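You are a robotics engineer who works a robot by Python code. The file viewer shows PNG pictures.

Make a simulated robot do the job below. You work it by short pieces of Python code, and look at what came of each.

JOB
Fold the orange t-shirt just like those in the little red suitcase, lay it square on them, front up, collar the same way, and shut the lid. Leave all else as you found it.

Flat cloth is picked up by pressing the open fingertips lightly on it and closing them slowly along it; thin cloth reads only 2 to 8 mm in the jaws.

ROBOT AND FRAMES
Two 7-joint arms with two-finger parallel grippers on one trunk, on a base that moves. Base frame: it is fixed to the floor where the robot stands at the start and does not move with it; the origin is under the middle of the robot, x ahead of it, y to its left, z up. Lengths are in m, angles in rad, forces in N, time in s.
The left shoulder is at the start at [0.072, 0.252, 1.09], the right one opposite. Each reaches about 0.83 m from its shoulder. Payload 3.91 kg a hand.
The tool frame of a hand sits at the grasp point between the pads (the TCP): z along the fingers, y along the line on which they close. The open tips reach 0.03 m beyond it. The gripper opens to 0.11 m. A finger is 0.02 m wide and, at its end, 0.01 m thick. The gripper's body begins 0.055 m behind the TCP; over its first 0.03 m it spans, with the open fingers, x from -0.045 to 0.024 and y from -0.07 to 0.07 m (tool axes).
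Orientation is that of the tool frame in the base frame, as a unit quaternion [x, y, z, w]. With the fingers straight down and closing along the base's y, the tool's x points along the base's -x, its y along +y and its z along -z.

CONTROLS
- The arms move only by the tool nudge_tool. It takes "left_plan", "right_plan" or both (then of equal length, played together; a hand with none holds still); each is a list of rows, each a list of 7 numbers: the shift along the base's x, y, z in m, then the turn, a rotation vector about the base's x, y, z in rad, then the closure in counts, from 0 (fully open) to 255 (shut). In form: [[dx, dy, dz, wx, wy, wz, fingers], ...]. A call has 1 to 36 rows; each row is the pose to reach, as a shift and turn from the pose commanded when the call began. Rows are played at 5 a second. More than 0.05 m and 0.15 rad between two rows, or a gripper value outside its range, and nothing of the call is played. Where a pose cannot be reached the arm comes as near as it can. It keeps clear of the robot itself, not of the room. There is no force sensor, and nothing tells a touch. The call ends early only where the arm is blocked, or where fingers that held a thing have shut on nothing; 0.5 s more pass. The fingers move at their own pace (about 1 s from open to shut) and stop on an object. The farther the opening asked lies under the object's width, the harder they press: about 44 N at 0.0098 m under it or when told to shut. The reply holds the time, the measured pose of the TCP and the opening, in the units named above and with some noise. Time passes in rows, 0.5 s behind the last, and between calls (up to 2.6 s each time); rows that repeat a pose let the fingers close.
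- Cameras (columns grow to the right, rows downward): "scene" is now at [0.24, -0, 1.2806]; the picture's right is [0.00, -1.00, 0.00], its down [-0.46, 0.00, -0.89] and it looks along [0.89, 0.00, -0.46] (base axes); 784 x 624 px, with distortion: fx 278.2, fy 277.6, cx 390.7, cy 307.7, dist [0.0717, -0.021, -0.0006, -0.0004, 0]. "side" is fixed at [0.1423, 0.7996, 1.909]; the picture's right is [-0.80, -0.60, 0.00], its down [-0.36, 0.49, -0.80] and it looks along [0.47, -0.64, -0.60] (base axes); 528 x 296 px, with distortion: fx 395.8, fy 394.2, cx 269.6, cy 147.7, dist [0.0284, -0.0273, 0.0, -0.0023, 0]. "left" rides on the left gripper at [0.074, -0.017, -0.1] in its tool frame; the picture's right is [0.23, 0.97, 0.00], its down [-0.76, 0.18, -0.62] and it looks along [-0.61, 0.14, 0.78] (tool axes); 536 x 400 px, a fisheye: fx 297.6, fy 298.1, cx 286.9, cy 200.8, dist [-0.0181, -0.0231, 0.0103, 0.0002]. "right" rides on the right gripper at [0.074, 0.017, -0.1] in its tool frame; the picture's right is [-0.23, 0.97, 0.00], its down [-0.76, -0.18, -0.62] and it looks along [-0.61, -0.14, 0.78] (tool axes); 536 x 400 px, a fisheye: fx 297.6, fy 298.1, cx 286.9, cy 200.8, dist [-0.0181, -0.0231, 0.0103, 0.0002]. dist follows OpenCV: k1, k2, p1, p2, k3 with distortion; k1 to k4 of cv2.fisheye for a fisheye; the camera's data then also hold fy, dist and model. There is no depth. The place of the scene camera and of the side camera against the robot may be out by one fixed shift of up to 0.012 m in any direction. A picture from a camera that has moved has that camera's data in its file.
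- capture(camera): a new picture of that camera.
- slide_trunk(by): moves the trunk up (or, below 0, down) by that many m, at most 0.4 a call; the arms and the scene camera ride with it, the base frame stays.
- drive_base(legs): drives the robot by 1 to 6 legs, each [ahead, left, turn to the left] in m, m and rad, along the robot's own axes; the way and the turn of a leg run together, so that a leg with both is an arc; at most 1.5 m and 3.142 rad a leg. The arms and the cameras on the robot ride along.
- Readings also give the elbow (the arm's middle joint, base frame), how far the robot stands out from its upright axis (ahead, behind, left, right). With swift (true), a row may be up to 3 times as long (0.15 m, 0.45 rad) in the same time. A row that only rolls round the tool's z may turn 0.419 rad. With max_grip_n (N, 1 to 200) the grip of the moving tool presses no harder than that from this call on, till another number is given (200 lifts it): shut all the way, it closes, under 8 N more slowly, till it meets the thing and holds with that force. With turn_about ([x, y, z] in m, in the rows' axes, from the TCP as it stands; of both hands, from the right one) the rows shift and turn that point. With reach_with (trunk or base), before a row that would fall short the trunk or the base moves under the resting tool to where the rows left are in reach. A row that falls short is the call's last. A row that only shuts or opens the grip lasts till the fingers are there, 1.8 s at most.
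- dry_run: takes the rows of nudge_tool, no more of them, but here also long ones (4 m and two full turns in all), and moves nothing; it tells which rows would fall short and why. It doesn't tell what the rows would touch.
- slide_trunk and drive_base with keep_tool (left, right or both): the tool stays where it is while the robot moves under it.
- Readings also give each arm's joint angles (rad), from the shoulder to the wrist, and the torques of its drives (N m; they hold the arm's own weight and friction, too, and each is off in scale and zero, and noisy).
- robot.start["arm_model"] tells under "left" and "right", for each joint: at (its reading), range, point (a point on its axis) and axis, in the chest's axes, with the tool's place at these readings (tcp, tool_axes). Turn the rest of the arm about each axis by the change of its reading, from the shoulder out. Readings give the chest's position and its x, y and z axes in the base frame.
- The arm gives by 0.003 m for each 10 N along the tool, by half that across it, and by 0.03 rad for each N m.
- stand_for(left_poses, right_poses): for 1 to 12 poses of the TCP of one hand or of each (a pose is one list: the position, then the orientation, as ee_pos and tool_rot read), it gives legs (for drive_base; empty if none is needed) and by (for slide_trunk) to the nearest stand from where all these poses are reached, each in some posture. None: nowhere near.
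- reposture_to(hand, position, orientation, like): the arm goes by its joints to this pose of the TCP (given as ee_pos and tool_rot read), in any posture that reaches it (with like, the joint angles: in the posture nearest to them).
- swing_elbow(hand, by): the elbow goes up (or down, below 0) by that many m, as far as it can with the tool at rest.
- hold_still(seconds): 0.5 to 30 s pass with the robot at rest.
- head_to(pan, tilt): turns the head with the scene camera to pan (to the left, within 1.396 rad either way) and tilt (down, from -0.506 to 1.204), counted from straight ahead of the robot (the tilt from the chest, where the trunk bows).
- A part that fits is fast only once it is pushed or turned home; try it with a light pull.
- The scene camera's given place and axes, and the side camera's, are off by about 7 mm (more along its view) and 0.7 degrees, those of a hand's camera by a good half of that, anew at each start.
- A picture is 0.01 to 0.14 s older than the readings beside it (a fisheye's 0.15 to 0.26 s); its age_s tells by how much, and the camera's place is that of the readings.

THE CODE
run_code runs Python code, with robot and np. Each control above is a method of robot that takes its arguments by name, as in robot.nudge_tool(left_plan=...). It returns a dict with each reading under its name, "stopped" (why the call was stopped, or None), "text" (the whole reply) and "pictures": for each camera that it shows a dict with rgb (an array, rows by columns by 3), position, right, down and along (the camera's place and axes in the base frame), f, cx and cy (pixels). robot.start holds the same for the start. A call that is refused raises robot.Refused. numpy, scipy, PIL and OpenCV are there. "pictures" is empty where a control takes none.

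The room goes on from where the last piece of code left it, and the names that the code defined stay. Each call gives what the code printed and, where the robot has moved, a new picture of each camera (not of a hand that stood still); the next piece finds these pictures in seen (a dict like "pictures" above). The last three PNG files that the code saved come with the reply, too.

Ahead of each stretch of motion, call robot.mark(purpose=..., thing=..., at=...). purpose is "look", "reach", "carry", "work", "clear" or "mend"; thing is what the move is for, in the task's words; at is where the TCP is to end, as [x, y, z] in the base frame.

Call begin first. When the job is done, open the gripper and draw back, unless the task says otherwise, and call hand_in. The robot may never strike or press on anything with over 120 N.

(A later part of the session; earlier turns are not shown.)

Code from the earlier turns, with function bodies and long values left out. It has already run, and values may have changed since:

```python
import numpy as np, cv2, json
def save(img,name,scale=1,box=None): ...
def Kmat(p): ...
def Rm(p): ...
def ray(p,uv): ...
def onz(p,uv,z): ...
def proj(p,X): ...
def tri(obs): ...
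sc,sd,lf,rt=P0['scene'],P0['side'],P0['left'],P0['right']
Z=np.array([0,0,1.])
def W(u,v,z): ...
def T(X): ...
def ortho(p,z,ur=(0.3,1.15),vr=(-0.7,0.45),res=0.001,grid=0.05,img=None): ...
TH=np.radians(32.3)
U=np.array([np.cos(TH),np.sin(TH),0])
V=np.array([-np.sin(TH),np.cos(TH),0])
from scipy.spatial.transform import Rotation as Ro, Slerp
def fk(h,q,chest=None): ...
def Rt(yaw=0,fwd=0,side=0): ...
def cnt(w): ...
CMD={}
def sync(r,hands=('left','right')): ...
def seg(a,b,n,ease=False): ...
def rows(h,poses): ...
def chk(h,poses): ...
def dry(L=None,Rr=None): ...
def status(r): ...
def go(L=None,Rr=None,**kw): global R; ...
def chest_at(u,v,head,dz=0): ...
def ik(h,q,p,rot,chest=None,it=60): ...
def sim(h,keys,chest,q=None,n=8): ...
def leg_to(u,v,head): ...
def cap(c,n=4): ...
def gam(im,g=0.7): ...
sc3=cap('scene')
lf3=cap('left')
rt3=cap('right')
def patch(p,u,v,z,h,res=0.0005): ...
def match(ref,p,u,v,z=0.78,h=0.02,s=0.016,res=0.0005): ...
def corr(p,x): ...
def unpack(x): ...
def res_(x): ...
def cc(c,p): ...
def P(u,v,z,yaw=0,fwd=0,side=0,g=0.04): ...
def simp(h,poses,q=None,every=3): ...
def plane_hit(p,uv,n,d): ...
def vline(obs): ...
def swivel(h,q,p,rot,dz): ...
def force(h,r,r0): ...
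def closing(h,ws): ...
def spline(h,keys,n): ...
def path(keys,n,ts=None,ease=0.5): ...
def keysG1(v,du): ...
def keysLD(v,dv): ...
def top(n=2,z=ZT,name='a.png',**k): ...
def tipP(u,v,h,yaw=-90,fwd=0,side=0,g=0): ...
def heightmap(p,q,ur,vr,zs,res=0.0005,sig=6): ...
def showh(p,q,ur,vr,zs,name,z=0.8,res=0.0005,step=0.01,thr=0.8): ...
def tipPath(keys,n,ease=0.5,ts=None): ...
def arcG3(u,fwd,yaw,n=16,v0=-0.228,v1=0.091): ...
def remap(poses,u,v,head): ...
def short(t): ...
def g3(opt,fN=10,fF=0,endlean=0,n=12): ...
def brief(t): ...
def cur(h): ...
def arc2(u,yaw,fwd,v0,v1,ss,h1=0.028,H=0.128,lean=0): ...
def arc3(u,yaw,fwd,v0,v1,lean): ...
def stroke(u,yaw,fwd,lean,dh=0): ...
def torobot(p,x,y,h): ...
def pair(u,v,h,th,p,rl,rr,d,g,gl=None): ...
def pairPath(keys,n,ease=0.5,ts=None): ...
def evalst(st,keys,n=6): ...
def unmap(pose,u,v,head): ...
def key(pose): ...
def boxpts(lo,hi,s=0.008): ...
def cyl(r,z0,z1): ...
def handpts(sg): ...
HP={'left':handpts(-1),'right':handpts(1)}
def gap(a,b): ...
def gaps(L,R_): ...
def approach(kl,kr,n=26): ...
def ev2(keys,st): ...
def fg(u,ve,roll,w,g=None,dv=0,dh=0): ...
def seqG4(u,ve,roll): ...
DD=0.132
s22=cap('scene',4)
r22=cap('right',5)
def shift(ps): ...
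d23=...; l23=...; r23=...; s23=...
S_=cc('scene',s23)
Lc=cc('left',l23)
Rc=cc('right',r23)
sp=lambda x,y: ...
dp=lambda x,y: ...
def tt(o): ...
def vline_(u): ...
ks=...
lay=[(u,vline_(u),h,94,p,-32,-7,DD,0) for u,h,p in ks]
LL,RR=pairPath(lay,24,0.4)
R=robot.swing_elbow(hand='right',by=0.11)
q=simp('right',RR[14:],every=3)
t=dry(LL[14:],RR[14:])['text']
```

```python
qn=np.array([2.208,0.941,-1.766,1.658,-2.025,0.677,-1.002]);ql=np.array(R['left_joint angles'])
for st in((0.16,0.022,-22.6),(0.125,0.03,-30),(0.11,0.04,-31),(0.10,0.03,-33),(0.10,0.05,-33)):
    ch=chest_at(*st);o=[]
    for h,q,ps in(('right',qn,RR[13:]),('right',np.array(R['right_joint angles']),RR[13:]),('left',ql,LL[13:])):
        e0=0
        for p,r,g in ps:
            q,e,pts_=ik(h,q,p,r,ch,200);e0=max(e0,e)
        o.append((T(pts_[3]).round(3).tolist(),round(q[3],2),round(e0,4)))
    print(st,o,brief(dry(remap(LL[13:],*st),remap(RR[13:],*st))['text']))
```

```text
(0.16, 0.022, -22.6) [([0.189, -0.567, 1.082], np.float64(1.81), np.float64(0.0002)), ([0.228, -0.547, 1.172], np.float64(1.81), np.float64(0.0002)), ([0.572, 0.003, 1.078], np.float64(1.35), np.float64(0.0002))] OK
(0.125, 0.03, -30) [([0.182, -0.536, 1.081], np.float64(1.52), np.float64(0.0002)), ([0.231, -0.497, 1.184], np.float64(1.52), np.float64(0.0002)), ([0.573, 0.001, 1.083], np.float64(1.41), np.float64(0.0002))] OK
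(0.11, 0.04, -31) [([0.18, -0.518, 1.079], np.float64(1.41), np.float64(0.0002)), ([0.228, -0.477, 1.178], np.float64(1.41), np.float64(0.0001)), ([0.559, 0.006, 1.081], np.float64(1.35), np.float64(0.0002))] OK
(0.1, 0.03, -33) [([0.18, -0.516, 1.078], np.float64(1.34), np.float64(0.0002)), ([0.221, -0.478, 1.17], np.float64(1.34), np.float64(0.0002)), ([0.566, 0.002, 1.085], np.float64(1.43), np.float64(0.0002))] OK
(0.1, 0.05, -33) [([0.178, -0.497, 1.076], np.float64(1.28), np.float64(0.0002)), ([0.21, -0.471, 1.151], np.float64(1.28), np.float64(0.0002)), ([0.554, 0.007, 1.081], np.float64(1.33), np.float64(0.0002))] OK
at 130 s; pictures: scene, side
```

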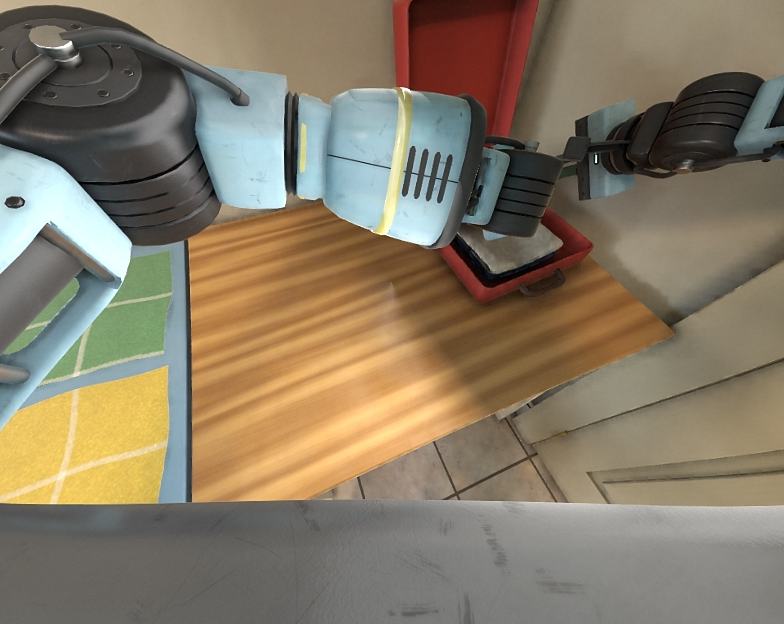

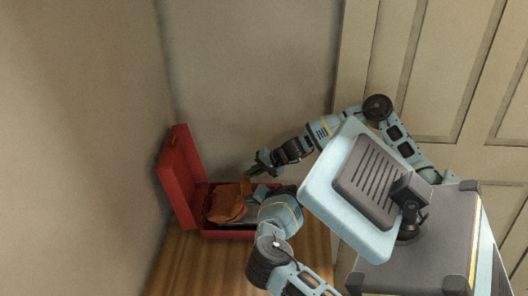

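```python
robot.mark(purpose="carry",thing="folded orange t-shirt",at=LL[-1][0].tolist())
R=robot.drive_base(legs=[leg_to(0.12,0.033,-30.5)],keep_tool='both');status(R)
print(T([*R['robot x, y, heading'][:2],0]),np.degrees(R['robot x, y, heading'][2]-TH))
old=dict(CMD);sync(R)
q=simp('right',RR[14:],every=5)
t=dry(LL[14:],RR[14:])['text'];print(short(t))
if R['stopped'] is None and t.startswith('every') and T(fk('right',q)[2][3])[1]>-0.535:
    go(LL[14:],RR[14:])
s25=cap('scene',2);d25=cap('side',4);r25=cap('right',3);l25=cap('left',3)
save(gam(d25['rgb'],0.55),'b.png',6,(170,150,330,260))
save(np.hstack([gam(r25['rgb'],0.55)[0:280,60:536],gam(l25['rgb'],0.55)[0:280,60:536]]),'a.png',1.7)
```

```text
t 132.2 stopped None
left T [ 0.6757 -0.3621  0.9502] err mm [ 0.2 -1.1 -0.3] rot err 0.005 open 0.0056 elbow [0.5851 0.0255 1.136 ]
   q [2.265, 0.026, -1.92, 1.36, 0.745, -1.089, 0.476] tau [25.29, 0.93, 8.03, -2.27, -0.6, -0.1, 0.16]
right T [ 0.682  -0.5055  0.9532] err mm [-0.3 -0.5 -0.1] rot err 0.006 open 0.0062 elbow [ 0.2496 -0.4772  1.188 ]
   q [2.482, 0.429, -2.351, 1.265, -1.37, 0.286, -1.239] tau [21.17, -3.12, 8.67, -3.03, -0.01, -0.44, 0.18]
[0.1197 0.0305 0.    ] -30.581126614607523
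right 4 [ 0.634 -0.508  0.898] q [ 2.53  0.45 -2.54  1.43 -1.64  0.17 -0.92] err 0.0001 elbow [ 0.24 -0.48  1.2 ]
right 9 [ 0.604 -0.51   0.858] q [ 2.49  0.49 -2.56  1.49 -1.8   0.19 -0.79] err 0.0000 elbow [ 0.23 -0.49  1.18]
every row is in reach
t 134.7 stopped None
left T [ 0.6004 -0.3661  0.8606] err mm [3.1 0.3 6.2] rot err 0.027 open 0.0065 elbow [0.5721 0.0029 1.083 ]
   q [2.103, -0.052, -1.937, 1.412, 0.642, -1.152, 0.67] tau [12.77, -3.49, 4.46, 3.08, 1.87, 0.8, 0.42]
right T [ 0.6048 -0.5095  0.8604] err mm [0.3 1.  2.8] rot err 0.008 open 0.0065 elbow [ 0.1982 -0.5228  1.1287]
   q [2.292, 0.661, -2.168, 1.491, -1.871, 0.44, -1.002] tau [14.59, -1.99, 7.07, -0.27, 0.26, 0.37, 0.16]
["left joints allow a turn about the tool's z of: [1.396, -3.316]", "right joints allow a turn about the tool's z of: [4.363, -2.269]"]
at 135 s; pictures: scene, right, left, side, b.png, a.png
```

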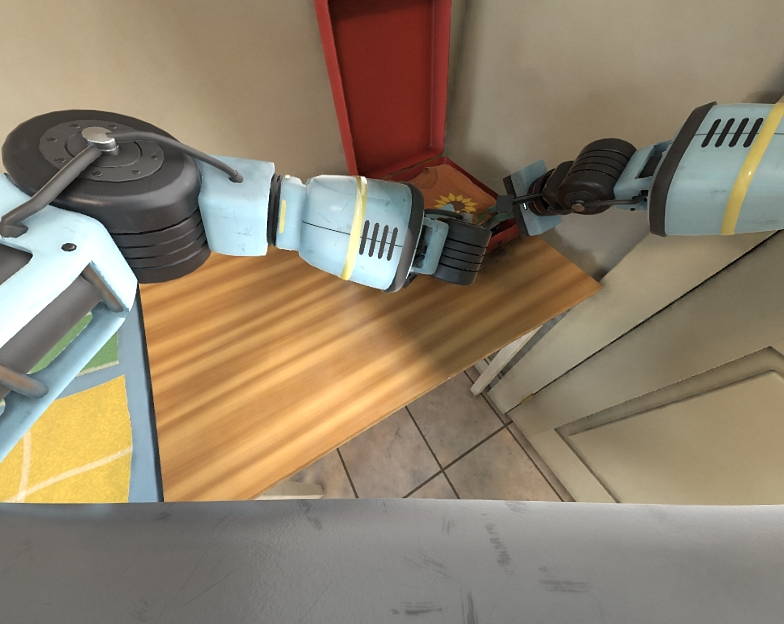

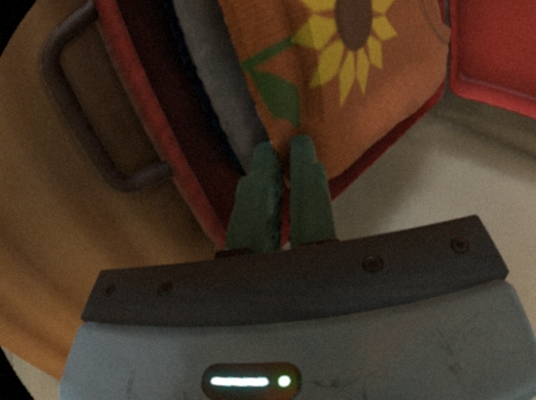

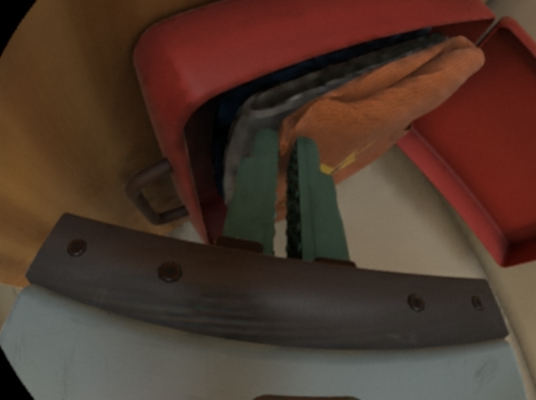

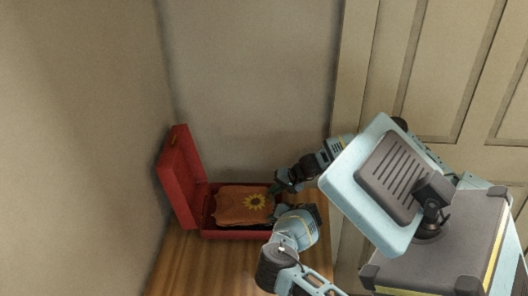

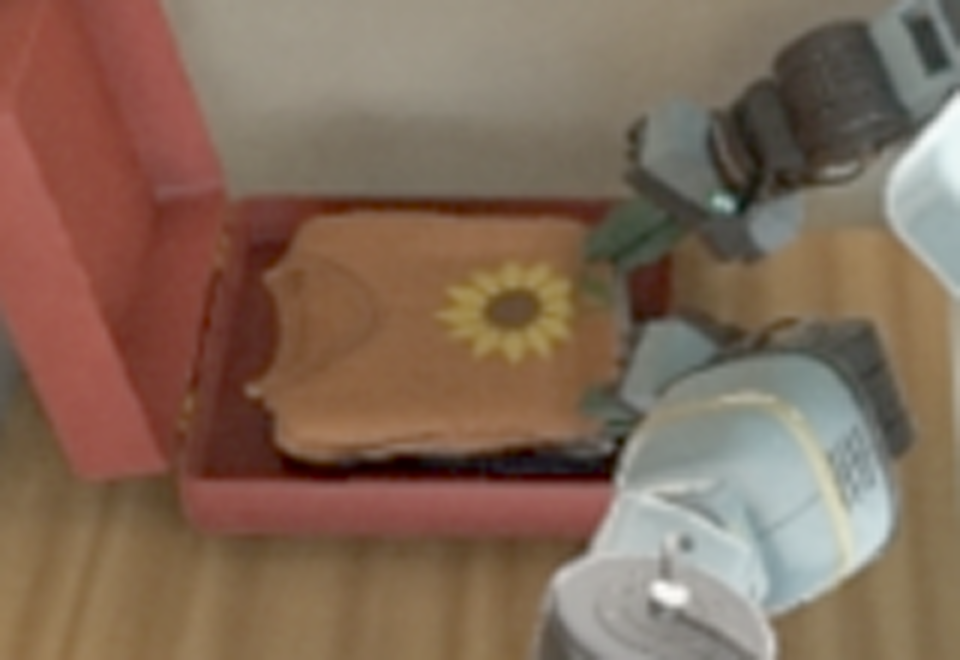

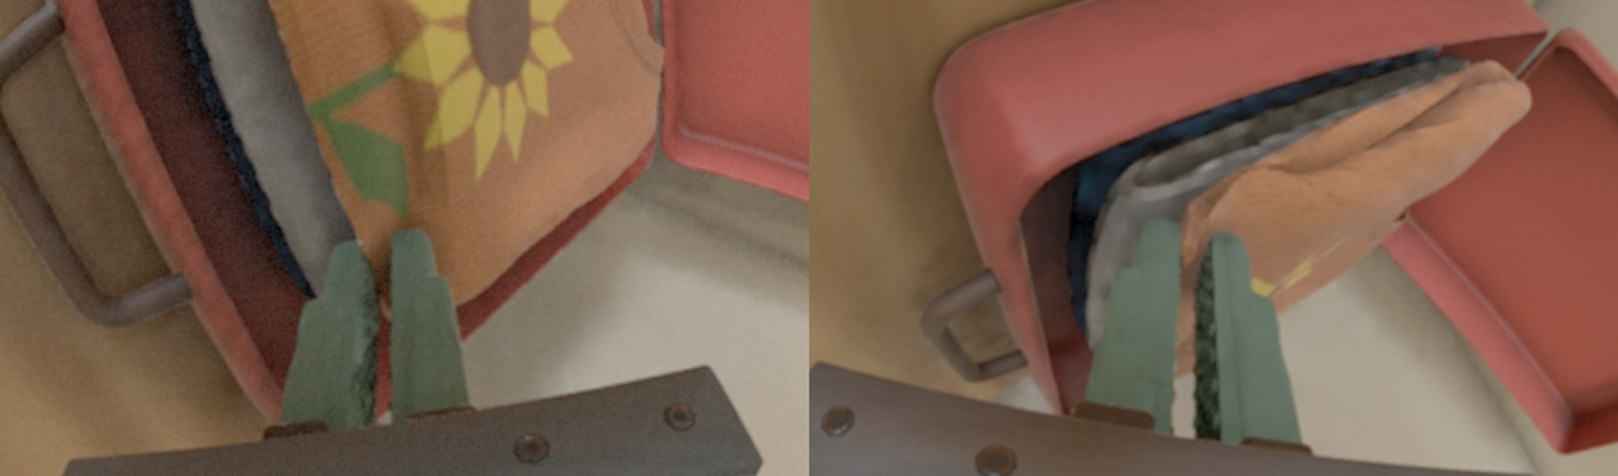

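```python
GREY=np.array([(0.602,-0.364),(0.601,-0.43),(0.606,-0.50),(0.616,-0.535),(0.71,-0.533),(0.806,-0.525),(0.816,-0.49),(0.826,-0.477),(0.811,-0.43),(0.819,-0.379),(0.808,-0.368),(0.795,-0.345),(0.70,-0.355)])
def og(p,z,g=0.6,ur=(0.55,0.89),vr=(-0.60,-0.29),res=0.0006,d=(0,0)):
    im=gam(ortho(p,z,ur=ur,vr=vr,res=res,grid=0.02),g).copy()
    pl=np.c_[(vr[1]-GREY[:,1]-d[1])/res,(ur[1]-GREY[:,0]-d[0])/res].round().astype(np.int32)
    cv2.polylines(im,[pl],True,(0,255,0),1);return im
save(np.vstack([np.hstack([og(sd,0.818),og(d25,0.838)]),np.hstack([og(cc('right',r25),0.84),og(cc('scene',s25),0.838)])]),'a.png')
print(T(tri([(cc('right',r25),(354,17)),(d25,(170+513/6,150+310/6))])[0]))
```

```text
[ 0.6785 -0.4545  0.8451]
at 135 s; pictures: a.png
```

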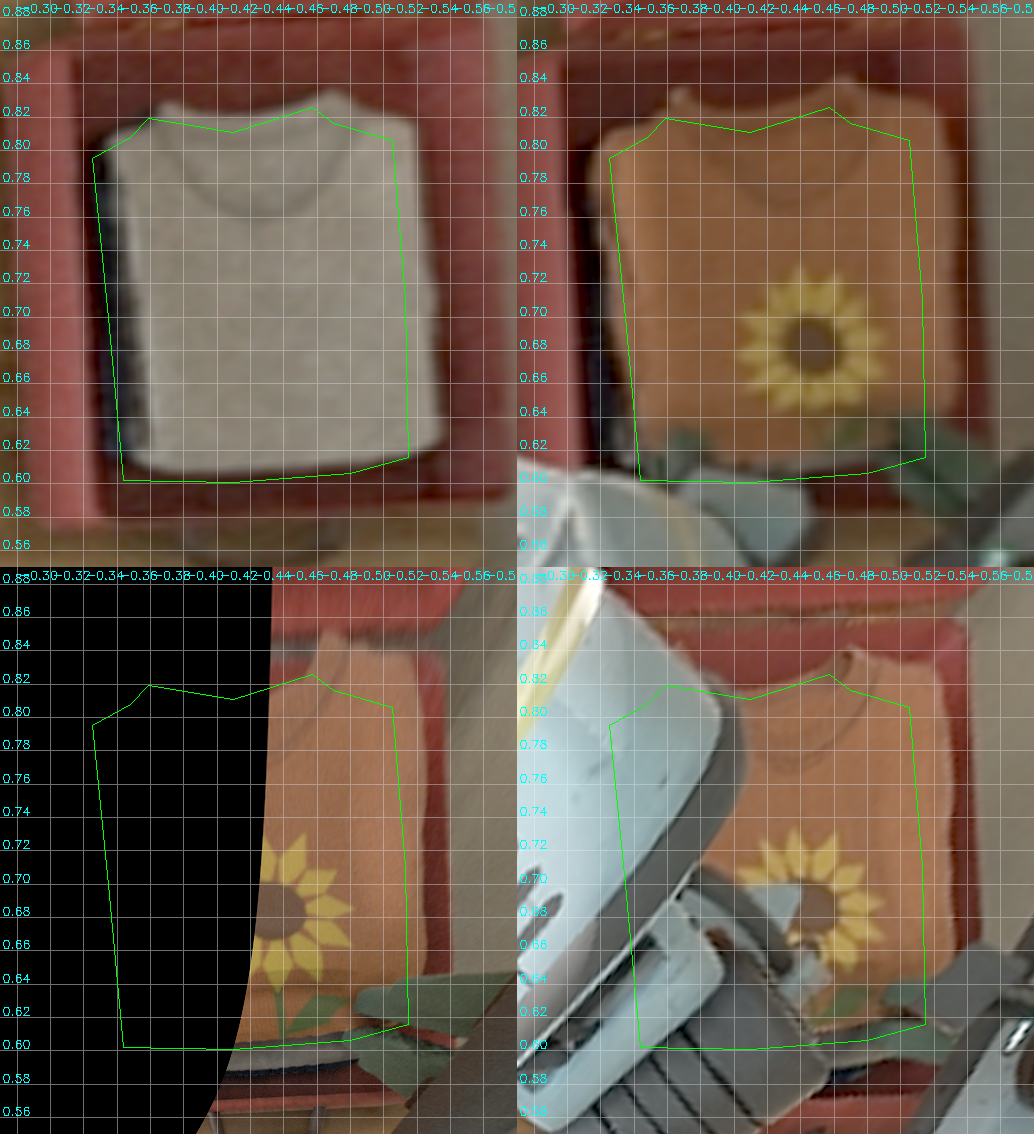

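```python
def pr(u,h,g,dl=0.003,p=-42):
    a,b=pair(u,vline_(u),h,94,p,-32,-7,DD,g);return (a[0]+Z*dl,a[1],a[2]),b
ps=[pr(0.619,0.056,0),pr(0.616,0.058,0),pr(0.613,0.058,0)]
robot.mark(purpose="carry",thing="folded orange t-shirt",at=ps[-1][0][0].tolist())
go([p[0] for p in ps],[p[1] for p in ps])
ps=[pr(0.616,0.061,0.014),pr(0.619,0.064,0.024),pr(0.614,0.065,0.024),pr(0.605,0.068,0.024),pr(0.594,0.074,0.024),pr(0.583,0.086,0.024),pr(0.574,0.105,0.024),pr(0.570,0.125,0.024)]
Lx,Rx=[p[0] for p in ps],[p[1] for p in ps]
t=dry(Lx,Rx)['text'];print(short(t));q=simp('right',Rx,every=4)
robot.mark(purpose="clear",thing="folded orange t-shirt",at=Lx[-1][0].tolist())
if t.startswith('every') and T(fk('right',q)[2][3])[1]>-0.545:
    go(Lx,Rx)
s25=cap('scene',2);d25=cap('side',4);r25=cap('right',4);l25=cap('left',3)
save(gam(d25['rgb'],0.55),'b.png',6,(170,150,330,260))
save(np.hstack([gam(r25['rgb'],0.55)[0:280,60:536],gam(l25['rgb'],0.55)[0:280,60:536]]),'a.png',1.7)
```

```text
t 136.0 stopped None
left T [ 0.5909 -0.3665  0.8646] err mm [0.6 0.4 1.2] rot err 0.010 open 0.0059 elbow [0.5714 0.0021 1.0861]
   q [2.11, -0.058, -1.923, 1.433, 0.663, -1.171, 0.667] tau [19.47, -1.54, 6.6, 0.85, 0.19, 0.17, 0.24]
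right T [ 0.5973 -0.5108  0.8641] err mm [-0.2  0.2  0.5] rot err 0.003 open 0.0062 elbow [ 0.1905 -0.5261  1.1318]
   q [2.307, 0.686, -2.169, 1.522, -1.869, 0.454, -1.007] tau [17.64, -2.73, 9.92, -1.59, 0.12, 0.01, 0.06]
["left joints allow a turn about the tool's z of: [1.222, -3.316]", "right joints allow a turn about the tool's z of: [4.363, -2.269]"]
every row is in reach
right 3 [ 0.59  -0.512  0.874] q [ 2.33  0.71 -2.17  1.56 -1.87  0.47 -1.  ] err 0.0000 elbow [ 0.18 -0.53  1.14]
right 7 [ 0.554 -0.514  0.931] q [ 2.48  0.83 -2.17  1.71 -1.79  0.56 -1.07] err 0.0000 elbow [ 0.14 -0.54  1.17]
t 138.0 stopped None
left T [ 0.5465 -0.3696  0.93  ] err mm [-0.8  0.3 -0.4] rot err 0.003 open 0.0239 elbow [ 0.5611 -0.007   1.1278]
   q [2.238, -0.093, -1.84, 1.531, 0.796, -1.297, 0.665] tau [21.64, 2.07, 8.23, -1.35, -0.77, -0.05, 0.18]
right T [ 0.5533 -0.5137  0.9303] err mm [-1.1  0.3 -0.3] rot err 0.003 open 0.0242 elbow [ 0.134  -0.5401  1.163 ]
   q [2.471, 0.845, -2.152, 1.721, -1.796, 0.579, -1.073] tau [16.48, -4.1, 11.53, -1.11, 0.06, -0.32, 0.12]
["left joints allow a turn about the tool's z of: [1.047, -3.142]", "right joints allow a turn about the tool's z of: [4.189, -2.094]"]
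at 138 s; pictures: scene, right, left, side, b.png, a.png
```

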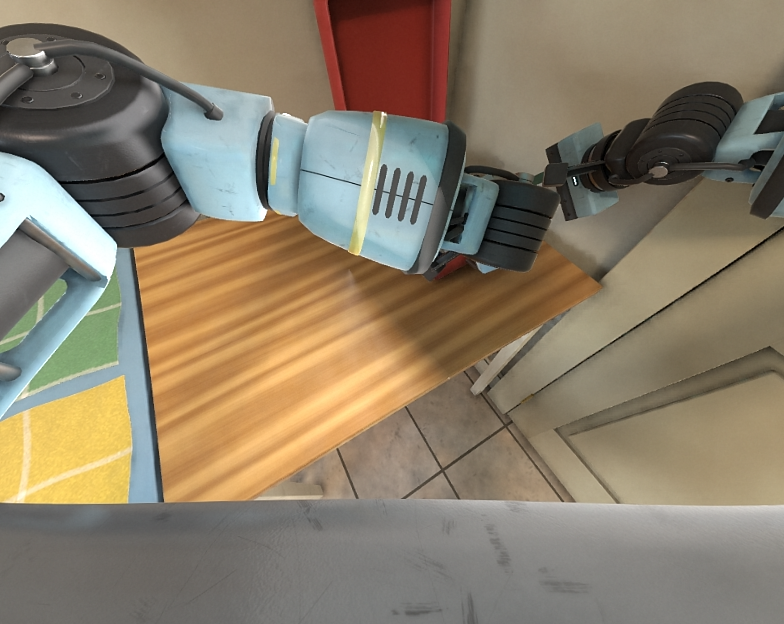

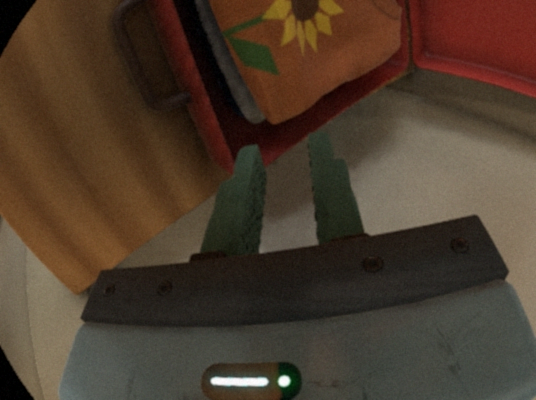

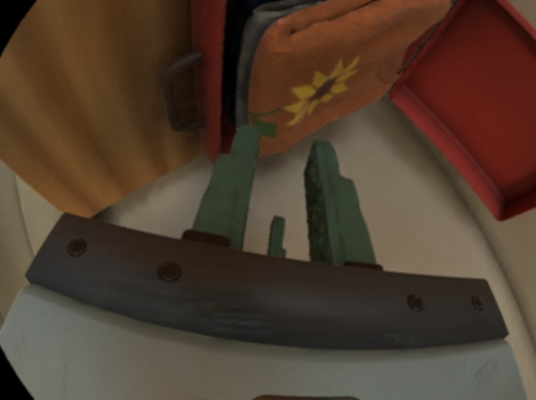

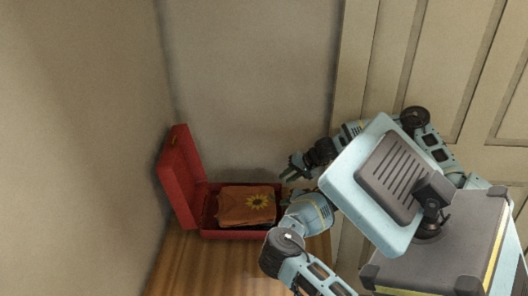

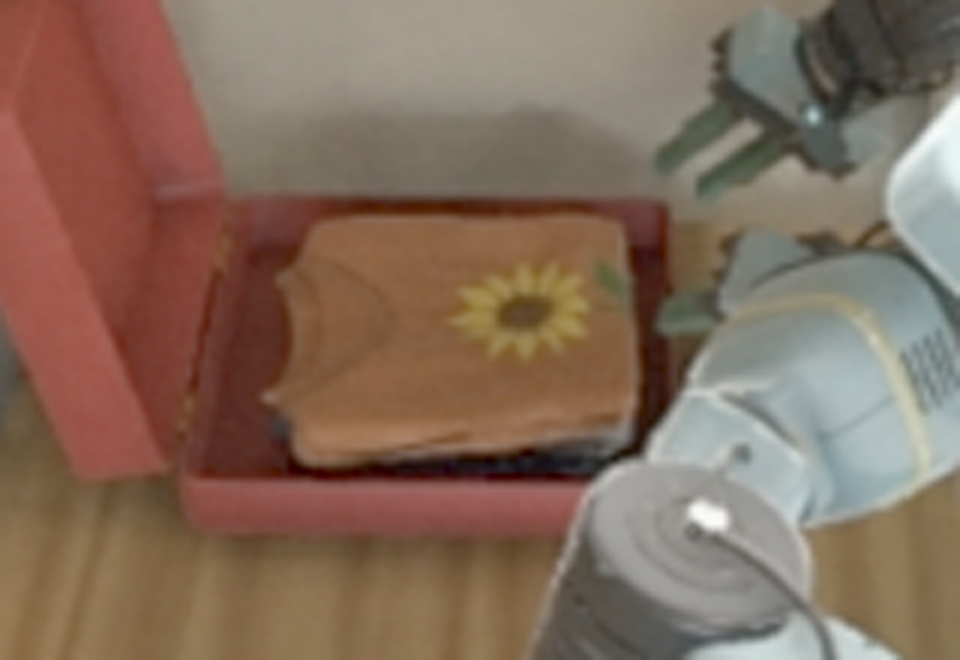

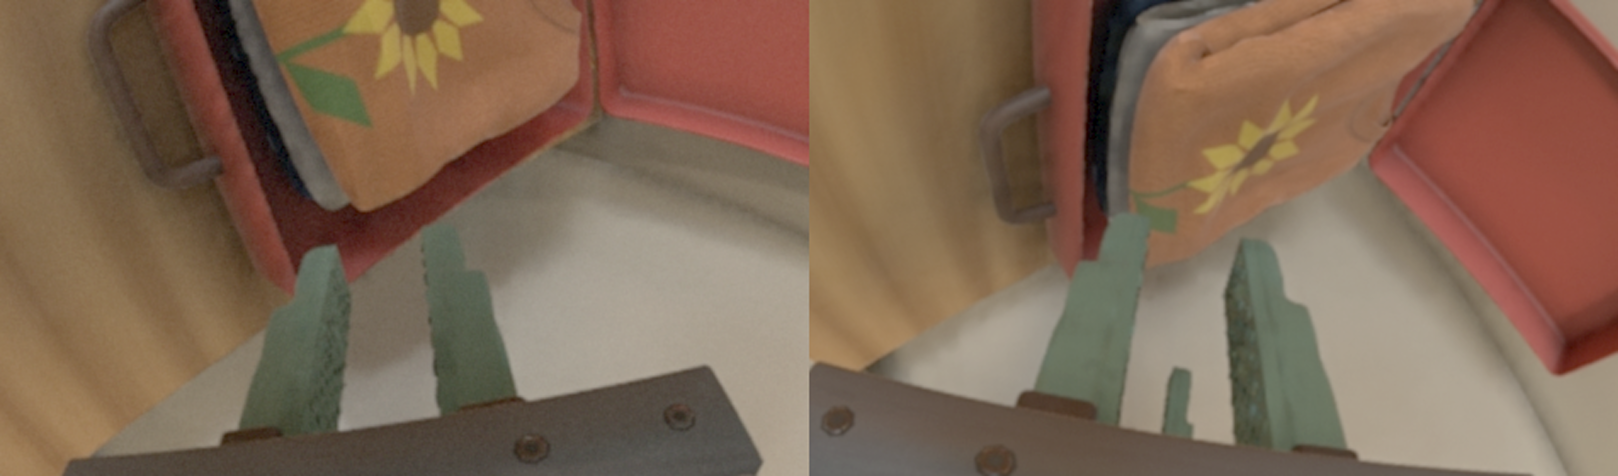

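```python
save(gam(sc3['rgb'],0.6),'a.png',4,(490,0,770,240))
save(gam(s23['rgb']*0+s22['rgb'],0.6),'b.png',4,(400,0,600,220))
save(np.hstack([gam(l23['rgb'],0.55)[0:240,260:536],gam(r23['rgb'],0.55)[0:240,260:536]]),'c.png',2.6)
S0=cc('scene',sc)
print('rim top-left',tt([(S0,(280+125/5,210+145/5)),(sd,(140+190/6,110+352/6))]))
print('wall',T(onz(cc('scene',sc3),[(330,196),(480,196)],0.7835)),T(onz(cc('left',lf3),[(500,160),(470,205)],0.7835)))
```

```text
rim top-left (array([ 0.921, -0.32 ,  1.114]), [[-0.8, 1.2], [0.0, -1.2]])
wall [[ 0.9947  0.1013  0.7835]
 [ 0.9948 -0.2805  0.7835]] [[1.0022 0.1203 0.7835]
 [0.9963 0.0258 0.7835]]
at 138 s; pictures: a.png, b.png, c.png
```

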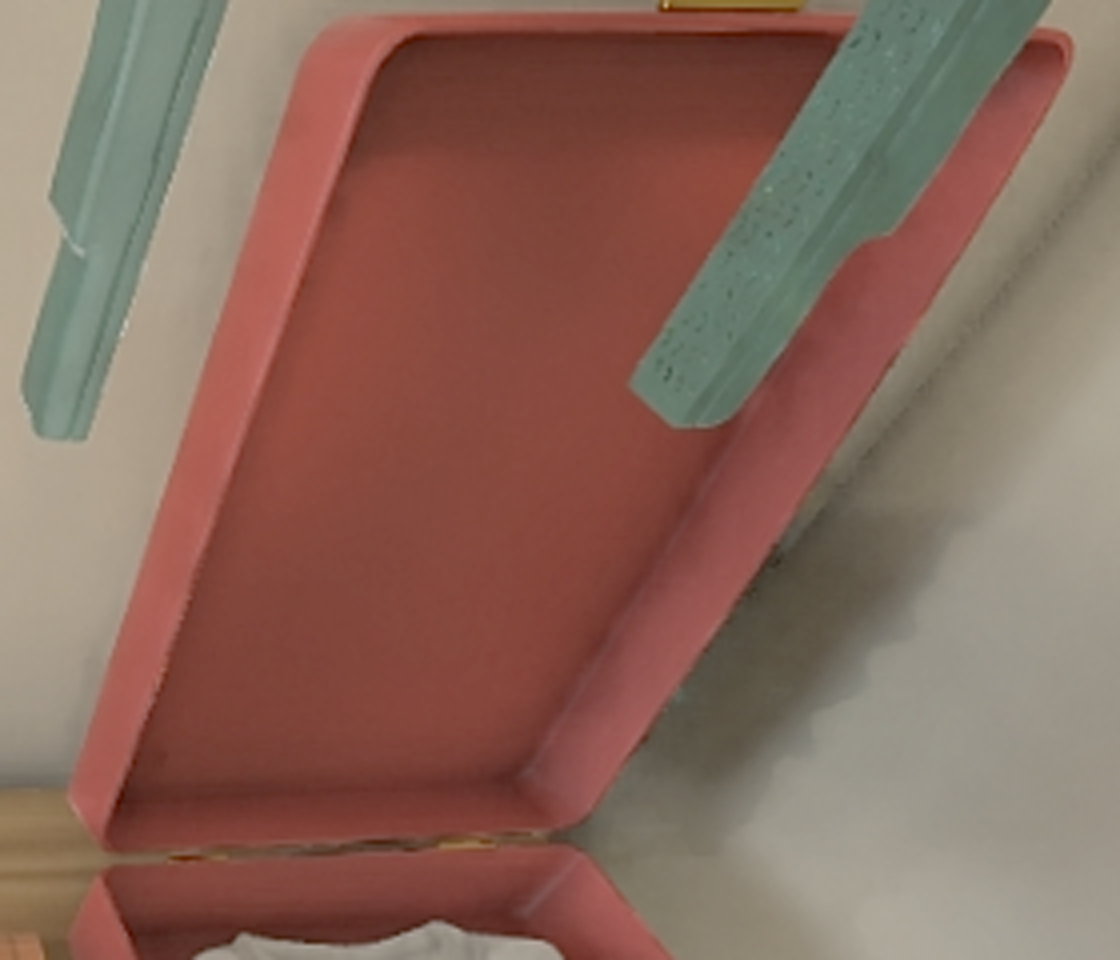

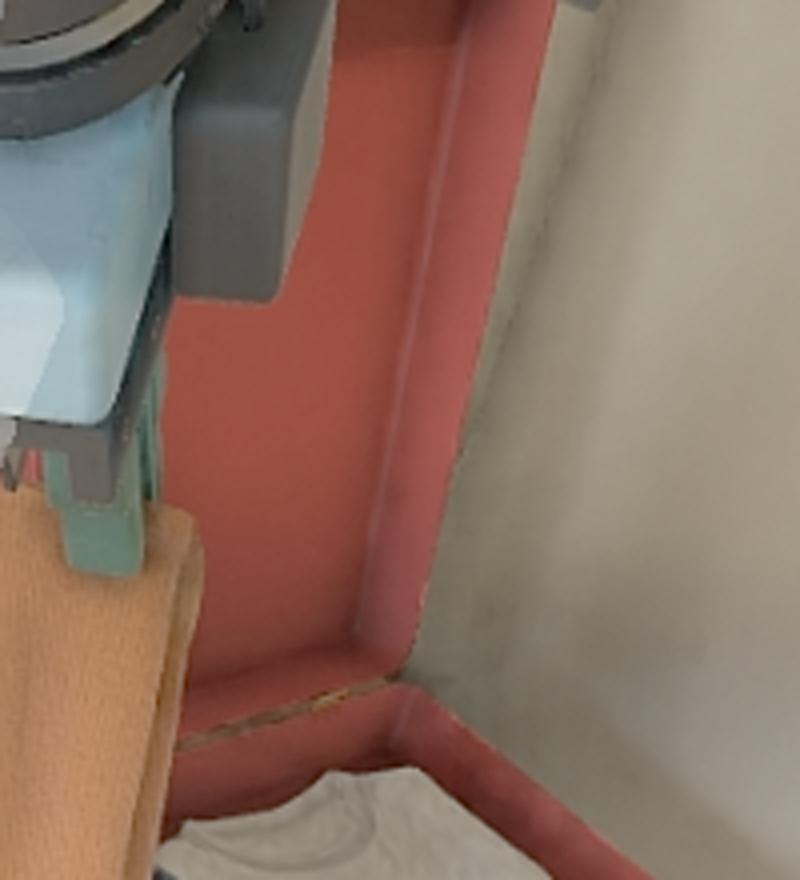

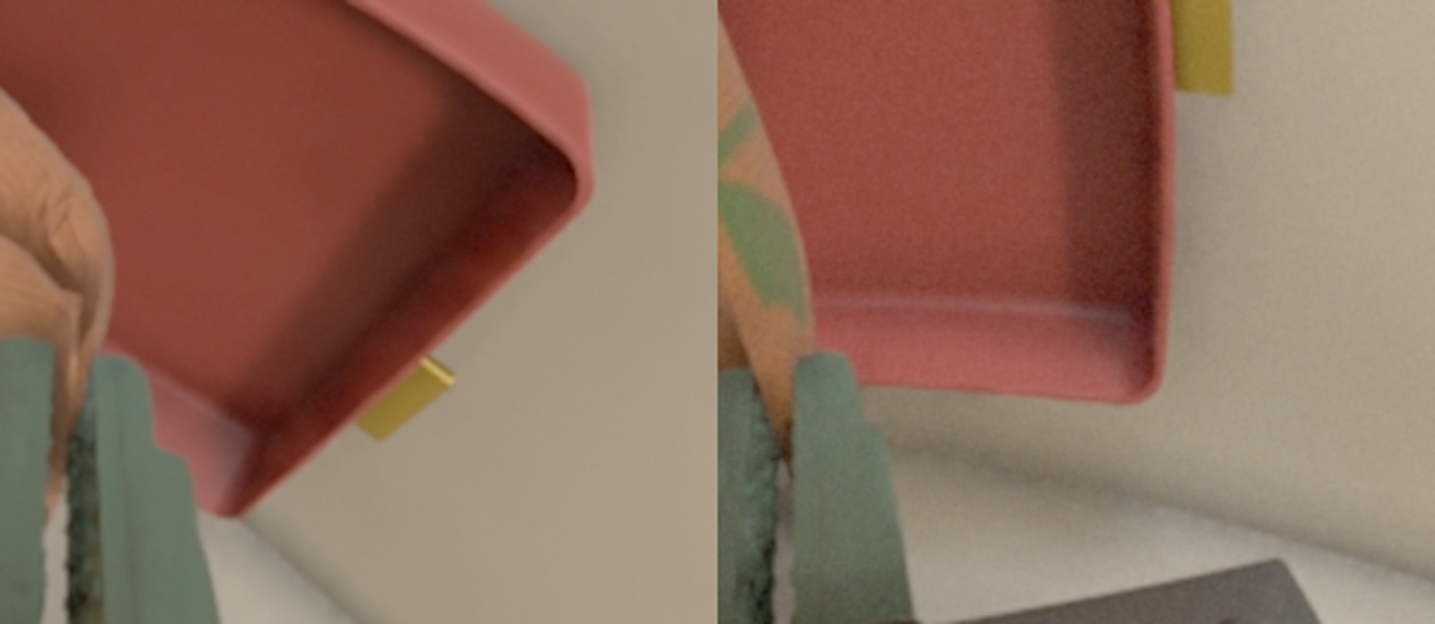

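```python
S3=cc('scene',sc3);S22=cc('scene',s22);RT3=cc('right',rt3)
a3=lambda x,y:(490+x/4,y/4);lq=lambda x,y:(260+x/2.6,y/2.6);rq=lambda x,y:(260+(x-717.6)/2.6,y/2.6)
print('lid rim TL',tt([(S3,a3(388,42)),(Lc,lq(583,178)),(S0,(280+127/5,210+147/5))]))
print('lid rim TR',tt([(S3,a3(1072,38)),(Rc,rq(1158,395)),(Lc,lq(230,516)),(S0,(280+530/5,210+90/5))]))
print('lid back TL',tt([(S3,a3(315,35)),(Lc,lq(578,75)),(S0,(280+90/5,210+143/5))]))
print('base rim FL',tt([(S3,a3(104,872)),(RT3,(258.5,189)),(S0,(280+232/5,210+683/5))]))
print('base rim FR',tt([(S3,a3(583,850)),(S22,(400+412/4,686/4)),(cc('right',r22),(409,73))]))
print('base rim NL',tt([(S3,(520+290/6,215+725/6)),(RT3,(196,41)),(S0,(280+510/5,210+1003/5))]))
print('base rim NR',tt([(S3,(729,330)),(RT3,(82,101)),(S0,(280+917/5,210+790/5))]))
print('tab R',tt([(Rc,rq(1231,93)),(Lc,lq(380,439))]))
```

```text
lid rim TL (array([ 0.915, -0.318,  1.117]), [[-0.0, -0.9], [-4.2, 3.1], [-1.3, 0.1]])
lid rim TR (array([ 0.938, -0.569,  1.119]), [[0.0, -1.2], [0.1, 0.7], [-2.2, -0.3], [-0.4, -0.4]])
lid back TL (array([ 0.972, -0.315,  1.107]), [[-1.8, -0.2], [-2.7, 5.7], [-1.1, 0.5]])
base rim FL (array([ 0.841, -0.314,  0.838]), [[-0.5, 0.3], [-2.9, 0.2], [-1.7, 0.2]])
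base rim FR (array([ 0.88 , -0.583,  0.817]), [[-0.1, -0.1], [0.3, -0.1], [-0.2, -0.1]])
base rim NL (array([ 0.572, -0.334,  0.829]), [[-1.2, 0.1], [-3.9, 0.4], [-1.9, 0.7]])
base rim NR (array([ 0.586, -0.58 ,  0.824]), [[-2.5, 0.8], [-3.4, 1.3], [-1.5, 0.8]])
tab R (array([ 0.944, -0.463,  1.138]), [[2.6, -0.4], [-1.9, -0.9]])
at 138 s; pictures: none, as the robot has not moved
```

```python
HG=W(0.868,-0.318,0.825);Qs=Ro.from_rotvec(Z*np.radians(3.3));EA=Qs.apply(V);EF=Qs.apply(U)
def lidax(al):
    a=np.radians(al);return -np.cos(a)*EF+np.sin(a)*Z,np.sin(a)*EF+np.cos(a)*Z
def fork(al,r,beta,w,ins,nmid=0.025,back=0):
    """ins: how far the midpoint of the tips lies past the lid's left wall; nmid: where the hand's axis crosses that wall"""
    er,en=lidax(al);b=np.radians(beta);d=-np.cos(b)*EA+np.sin(b)*en
    C=HG+r*er+nmid*en+d*(ins/np.cos(b)-back);x=-er
    return (C-0.03*d,Ro.from_matrix(np.array([x,np.cross(d,x),d]).T),w)
def forkPath(keys,n,ease=0.5,ts=None):
    from scipy.interpolate import PchipInterpolator
    K=np.array(keys,float);t=np.linspace(0,1,len(K)) if ts is None else np.array(ts)
    f=PchipInterpolator(t,K);s=np.arange(1,n+1)/n;s=(1-ease)*s+ease*s*s*(3-2*s);return [fork(*k) for k in f(s)]
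pre=fork(100,0.21,33,0.056,0.034,0.025,0.075);grip=fork(100,0.21,33,0.056,0.034)
shut=[(100,0.21,33,0.056,0.034,0.025),(85,0.22,28,0.057,0.032,0.025),(65,0.235,15,0.06,0.027,0.025),(40,0.245,-3,0.062,0.022,0.026),(20,0.25,-15,0.062,0.024,0.028),(4,0.25,-20,0.062,0.027,0.032)]
restR=tipP(0.52,-0.45,0.21,-90,0,0,0.024)
for st in((0.1197,0.0305,-30.58),(0.128,0.02,-38),(0.135,0.01,-35)):
    Lp=remap([pre,grip]+forkPath(shut,10,0),*st);Rp=remap([restR]*12,*st)
    print(st,short(dry(Lp,Rp)['text']))
    ch=chest_at(*st);sim('right',[(0.52,-0.45,1.02,-90)],ch,q=np.array(R['right_joint angles']))
```

```text
(0.1197, 0.0305, -30.58) every row is in reach
right (0.52, -0.45, 1.02, -90) q [ 2.64  0.51 -2.09  1.38 -1.07  1.45 -1.39] err 0.0000 elbow [ 0.21 -0.48  1.23]
(0.128, 0.02, -38) every row is in reach
right (0.52, -0.45, 1.02, -90) q [ 2.58  0.32 -2.03  1.26 -1.05  1.46 -1.43] err 0.0000 elbow [ 0.21 -0.47  1.23]
(0.135, 0.01, -35) every row is in reach
right (0.52, -0.45, 1.02, -90) q [ 2.63  0.42 -2.05  1.39 -1.06  1.44 -1.36] err 0.0000 elbow [ 0.22 -0.49  1.24]
at 138 s; pictures: scene, side
```

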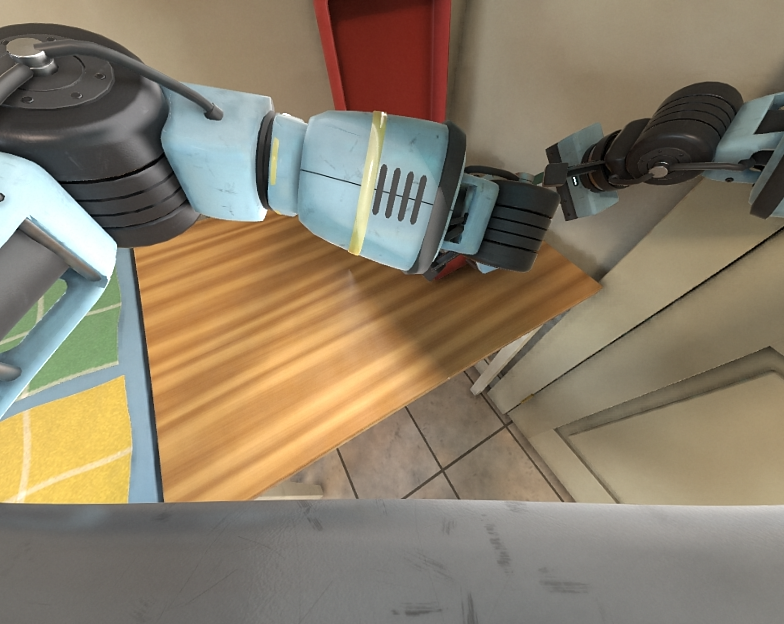

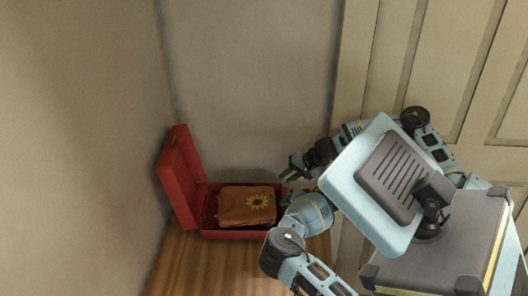

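```python
restR=tipP(0.50,-0.48,0.20,-88,0,0,0.024)
def curve(a,b,bow,n):
    out=seg(a,b,n,True);return [(p+bow*np.sin(np.pi*(i+1)/n),r,g) for i,(p,r,g) in enumerate(out)]
Lx=curve(CMD['left'],pre,W(-0.025,0.035,0.02),16);Rx=curve(CMD['right'],restR,W(0,0,0.0),16)
t=dry(Lx,Rx)['text'];print(short(t),chk('left',Lx),gaps(Lx,Rx));simp('right',Rx,every=4)
print('lowest left point',min((p+r.apply(HP['left']))[:,2].min() for p,r,g in Lx))
robot.mark(purpose="reach",thing="suitcase lid",at=pre[0].tolist())
if t.startswith('every') and gaps(Lx,Rx).min()>0.015:
    go(Lx,Rx)
    s26=cap('scene',4);d26=cap('side',4);l26=cap('left',4)
    save(gam(s26['rgb'],0.6),'a.png',5,(330,110,540,290))
    save(np.hstack([og(cc('scene',s26),0.846),og(d26,0.846,d=(0.007,-0.017))]),'b.png',1.3)
```

```text
every row is in reach [0.029 0.096] [0.03  0.042 0.054 0.068 0.083 0.102 0.115 0.131 0.151 0.173 0.195 0.218
 0.239 0.257 0.273 0.285]
right 3 [ 0.543 -0.507  0.948] q [ 2.53  0.81 -2.14  1.69 -1.57  0.75 -1.22] err 0.0000 elbow [ 0.14 -0.53  1.18]
right 7 [ 0.527 -0.497  0.972] q [ 2.59  0.74 -2.12  1.61 -1.35  1.02 -1.35] err 0.0000 elbow [ 0.16 -0.52  1.2 ]
right 11 [ 0.511 -0.487  0.997] q [ 2.62  0.66 -2.1   1.5  -1.19  1.28 -1.43] err 0.0000 elbow [ 0.18 -0.51  1.22]
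right 15 [ 0.5   -0.48   1.014] q [ 2.64  0.59 -2.1   1.41 -1.1   1.45 -1.47] err 0.0001 elbow [ 0.19 -0.5   1.23]
lowest left point 0.8955687173484852
t 141.6 stopped None
left T [ 0.891  -0.2624  1.034 ] err mm [-0.4  0.1  0.4] rot err 0.002 open 0.0549 elbow [0.6377 0.1649 1.0451]
   q [1.927, 0.478, -1.375, 1.15, 0.332, -0.274, 1.206] tau [27.06, 1.17, 8.35, 2.39, -0.21, 0.45, 0.13]
right T [ 0.5003 -0.4794  1.0138] err mm [0.3 0.6 0.3] rot err 0.003 open 0.0242 elbow [ 0.1928 -0.4981  1.224 ]
   q [2.623, 0.597, -2.08, 1.412, -1.117, 1.461, -1.461] tau [17.94, -4.43, 10.19, -2.35, 0.3, 0.11, 0.15]
["left joints allow a turn about the tool's z of: [6.109, -3.665]", "right joints allow a turn about the tool's z of: [4.538, -1.571]"]
at 142 s; pictures: scene, right, left, side, a.png, b.png
```

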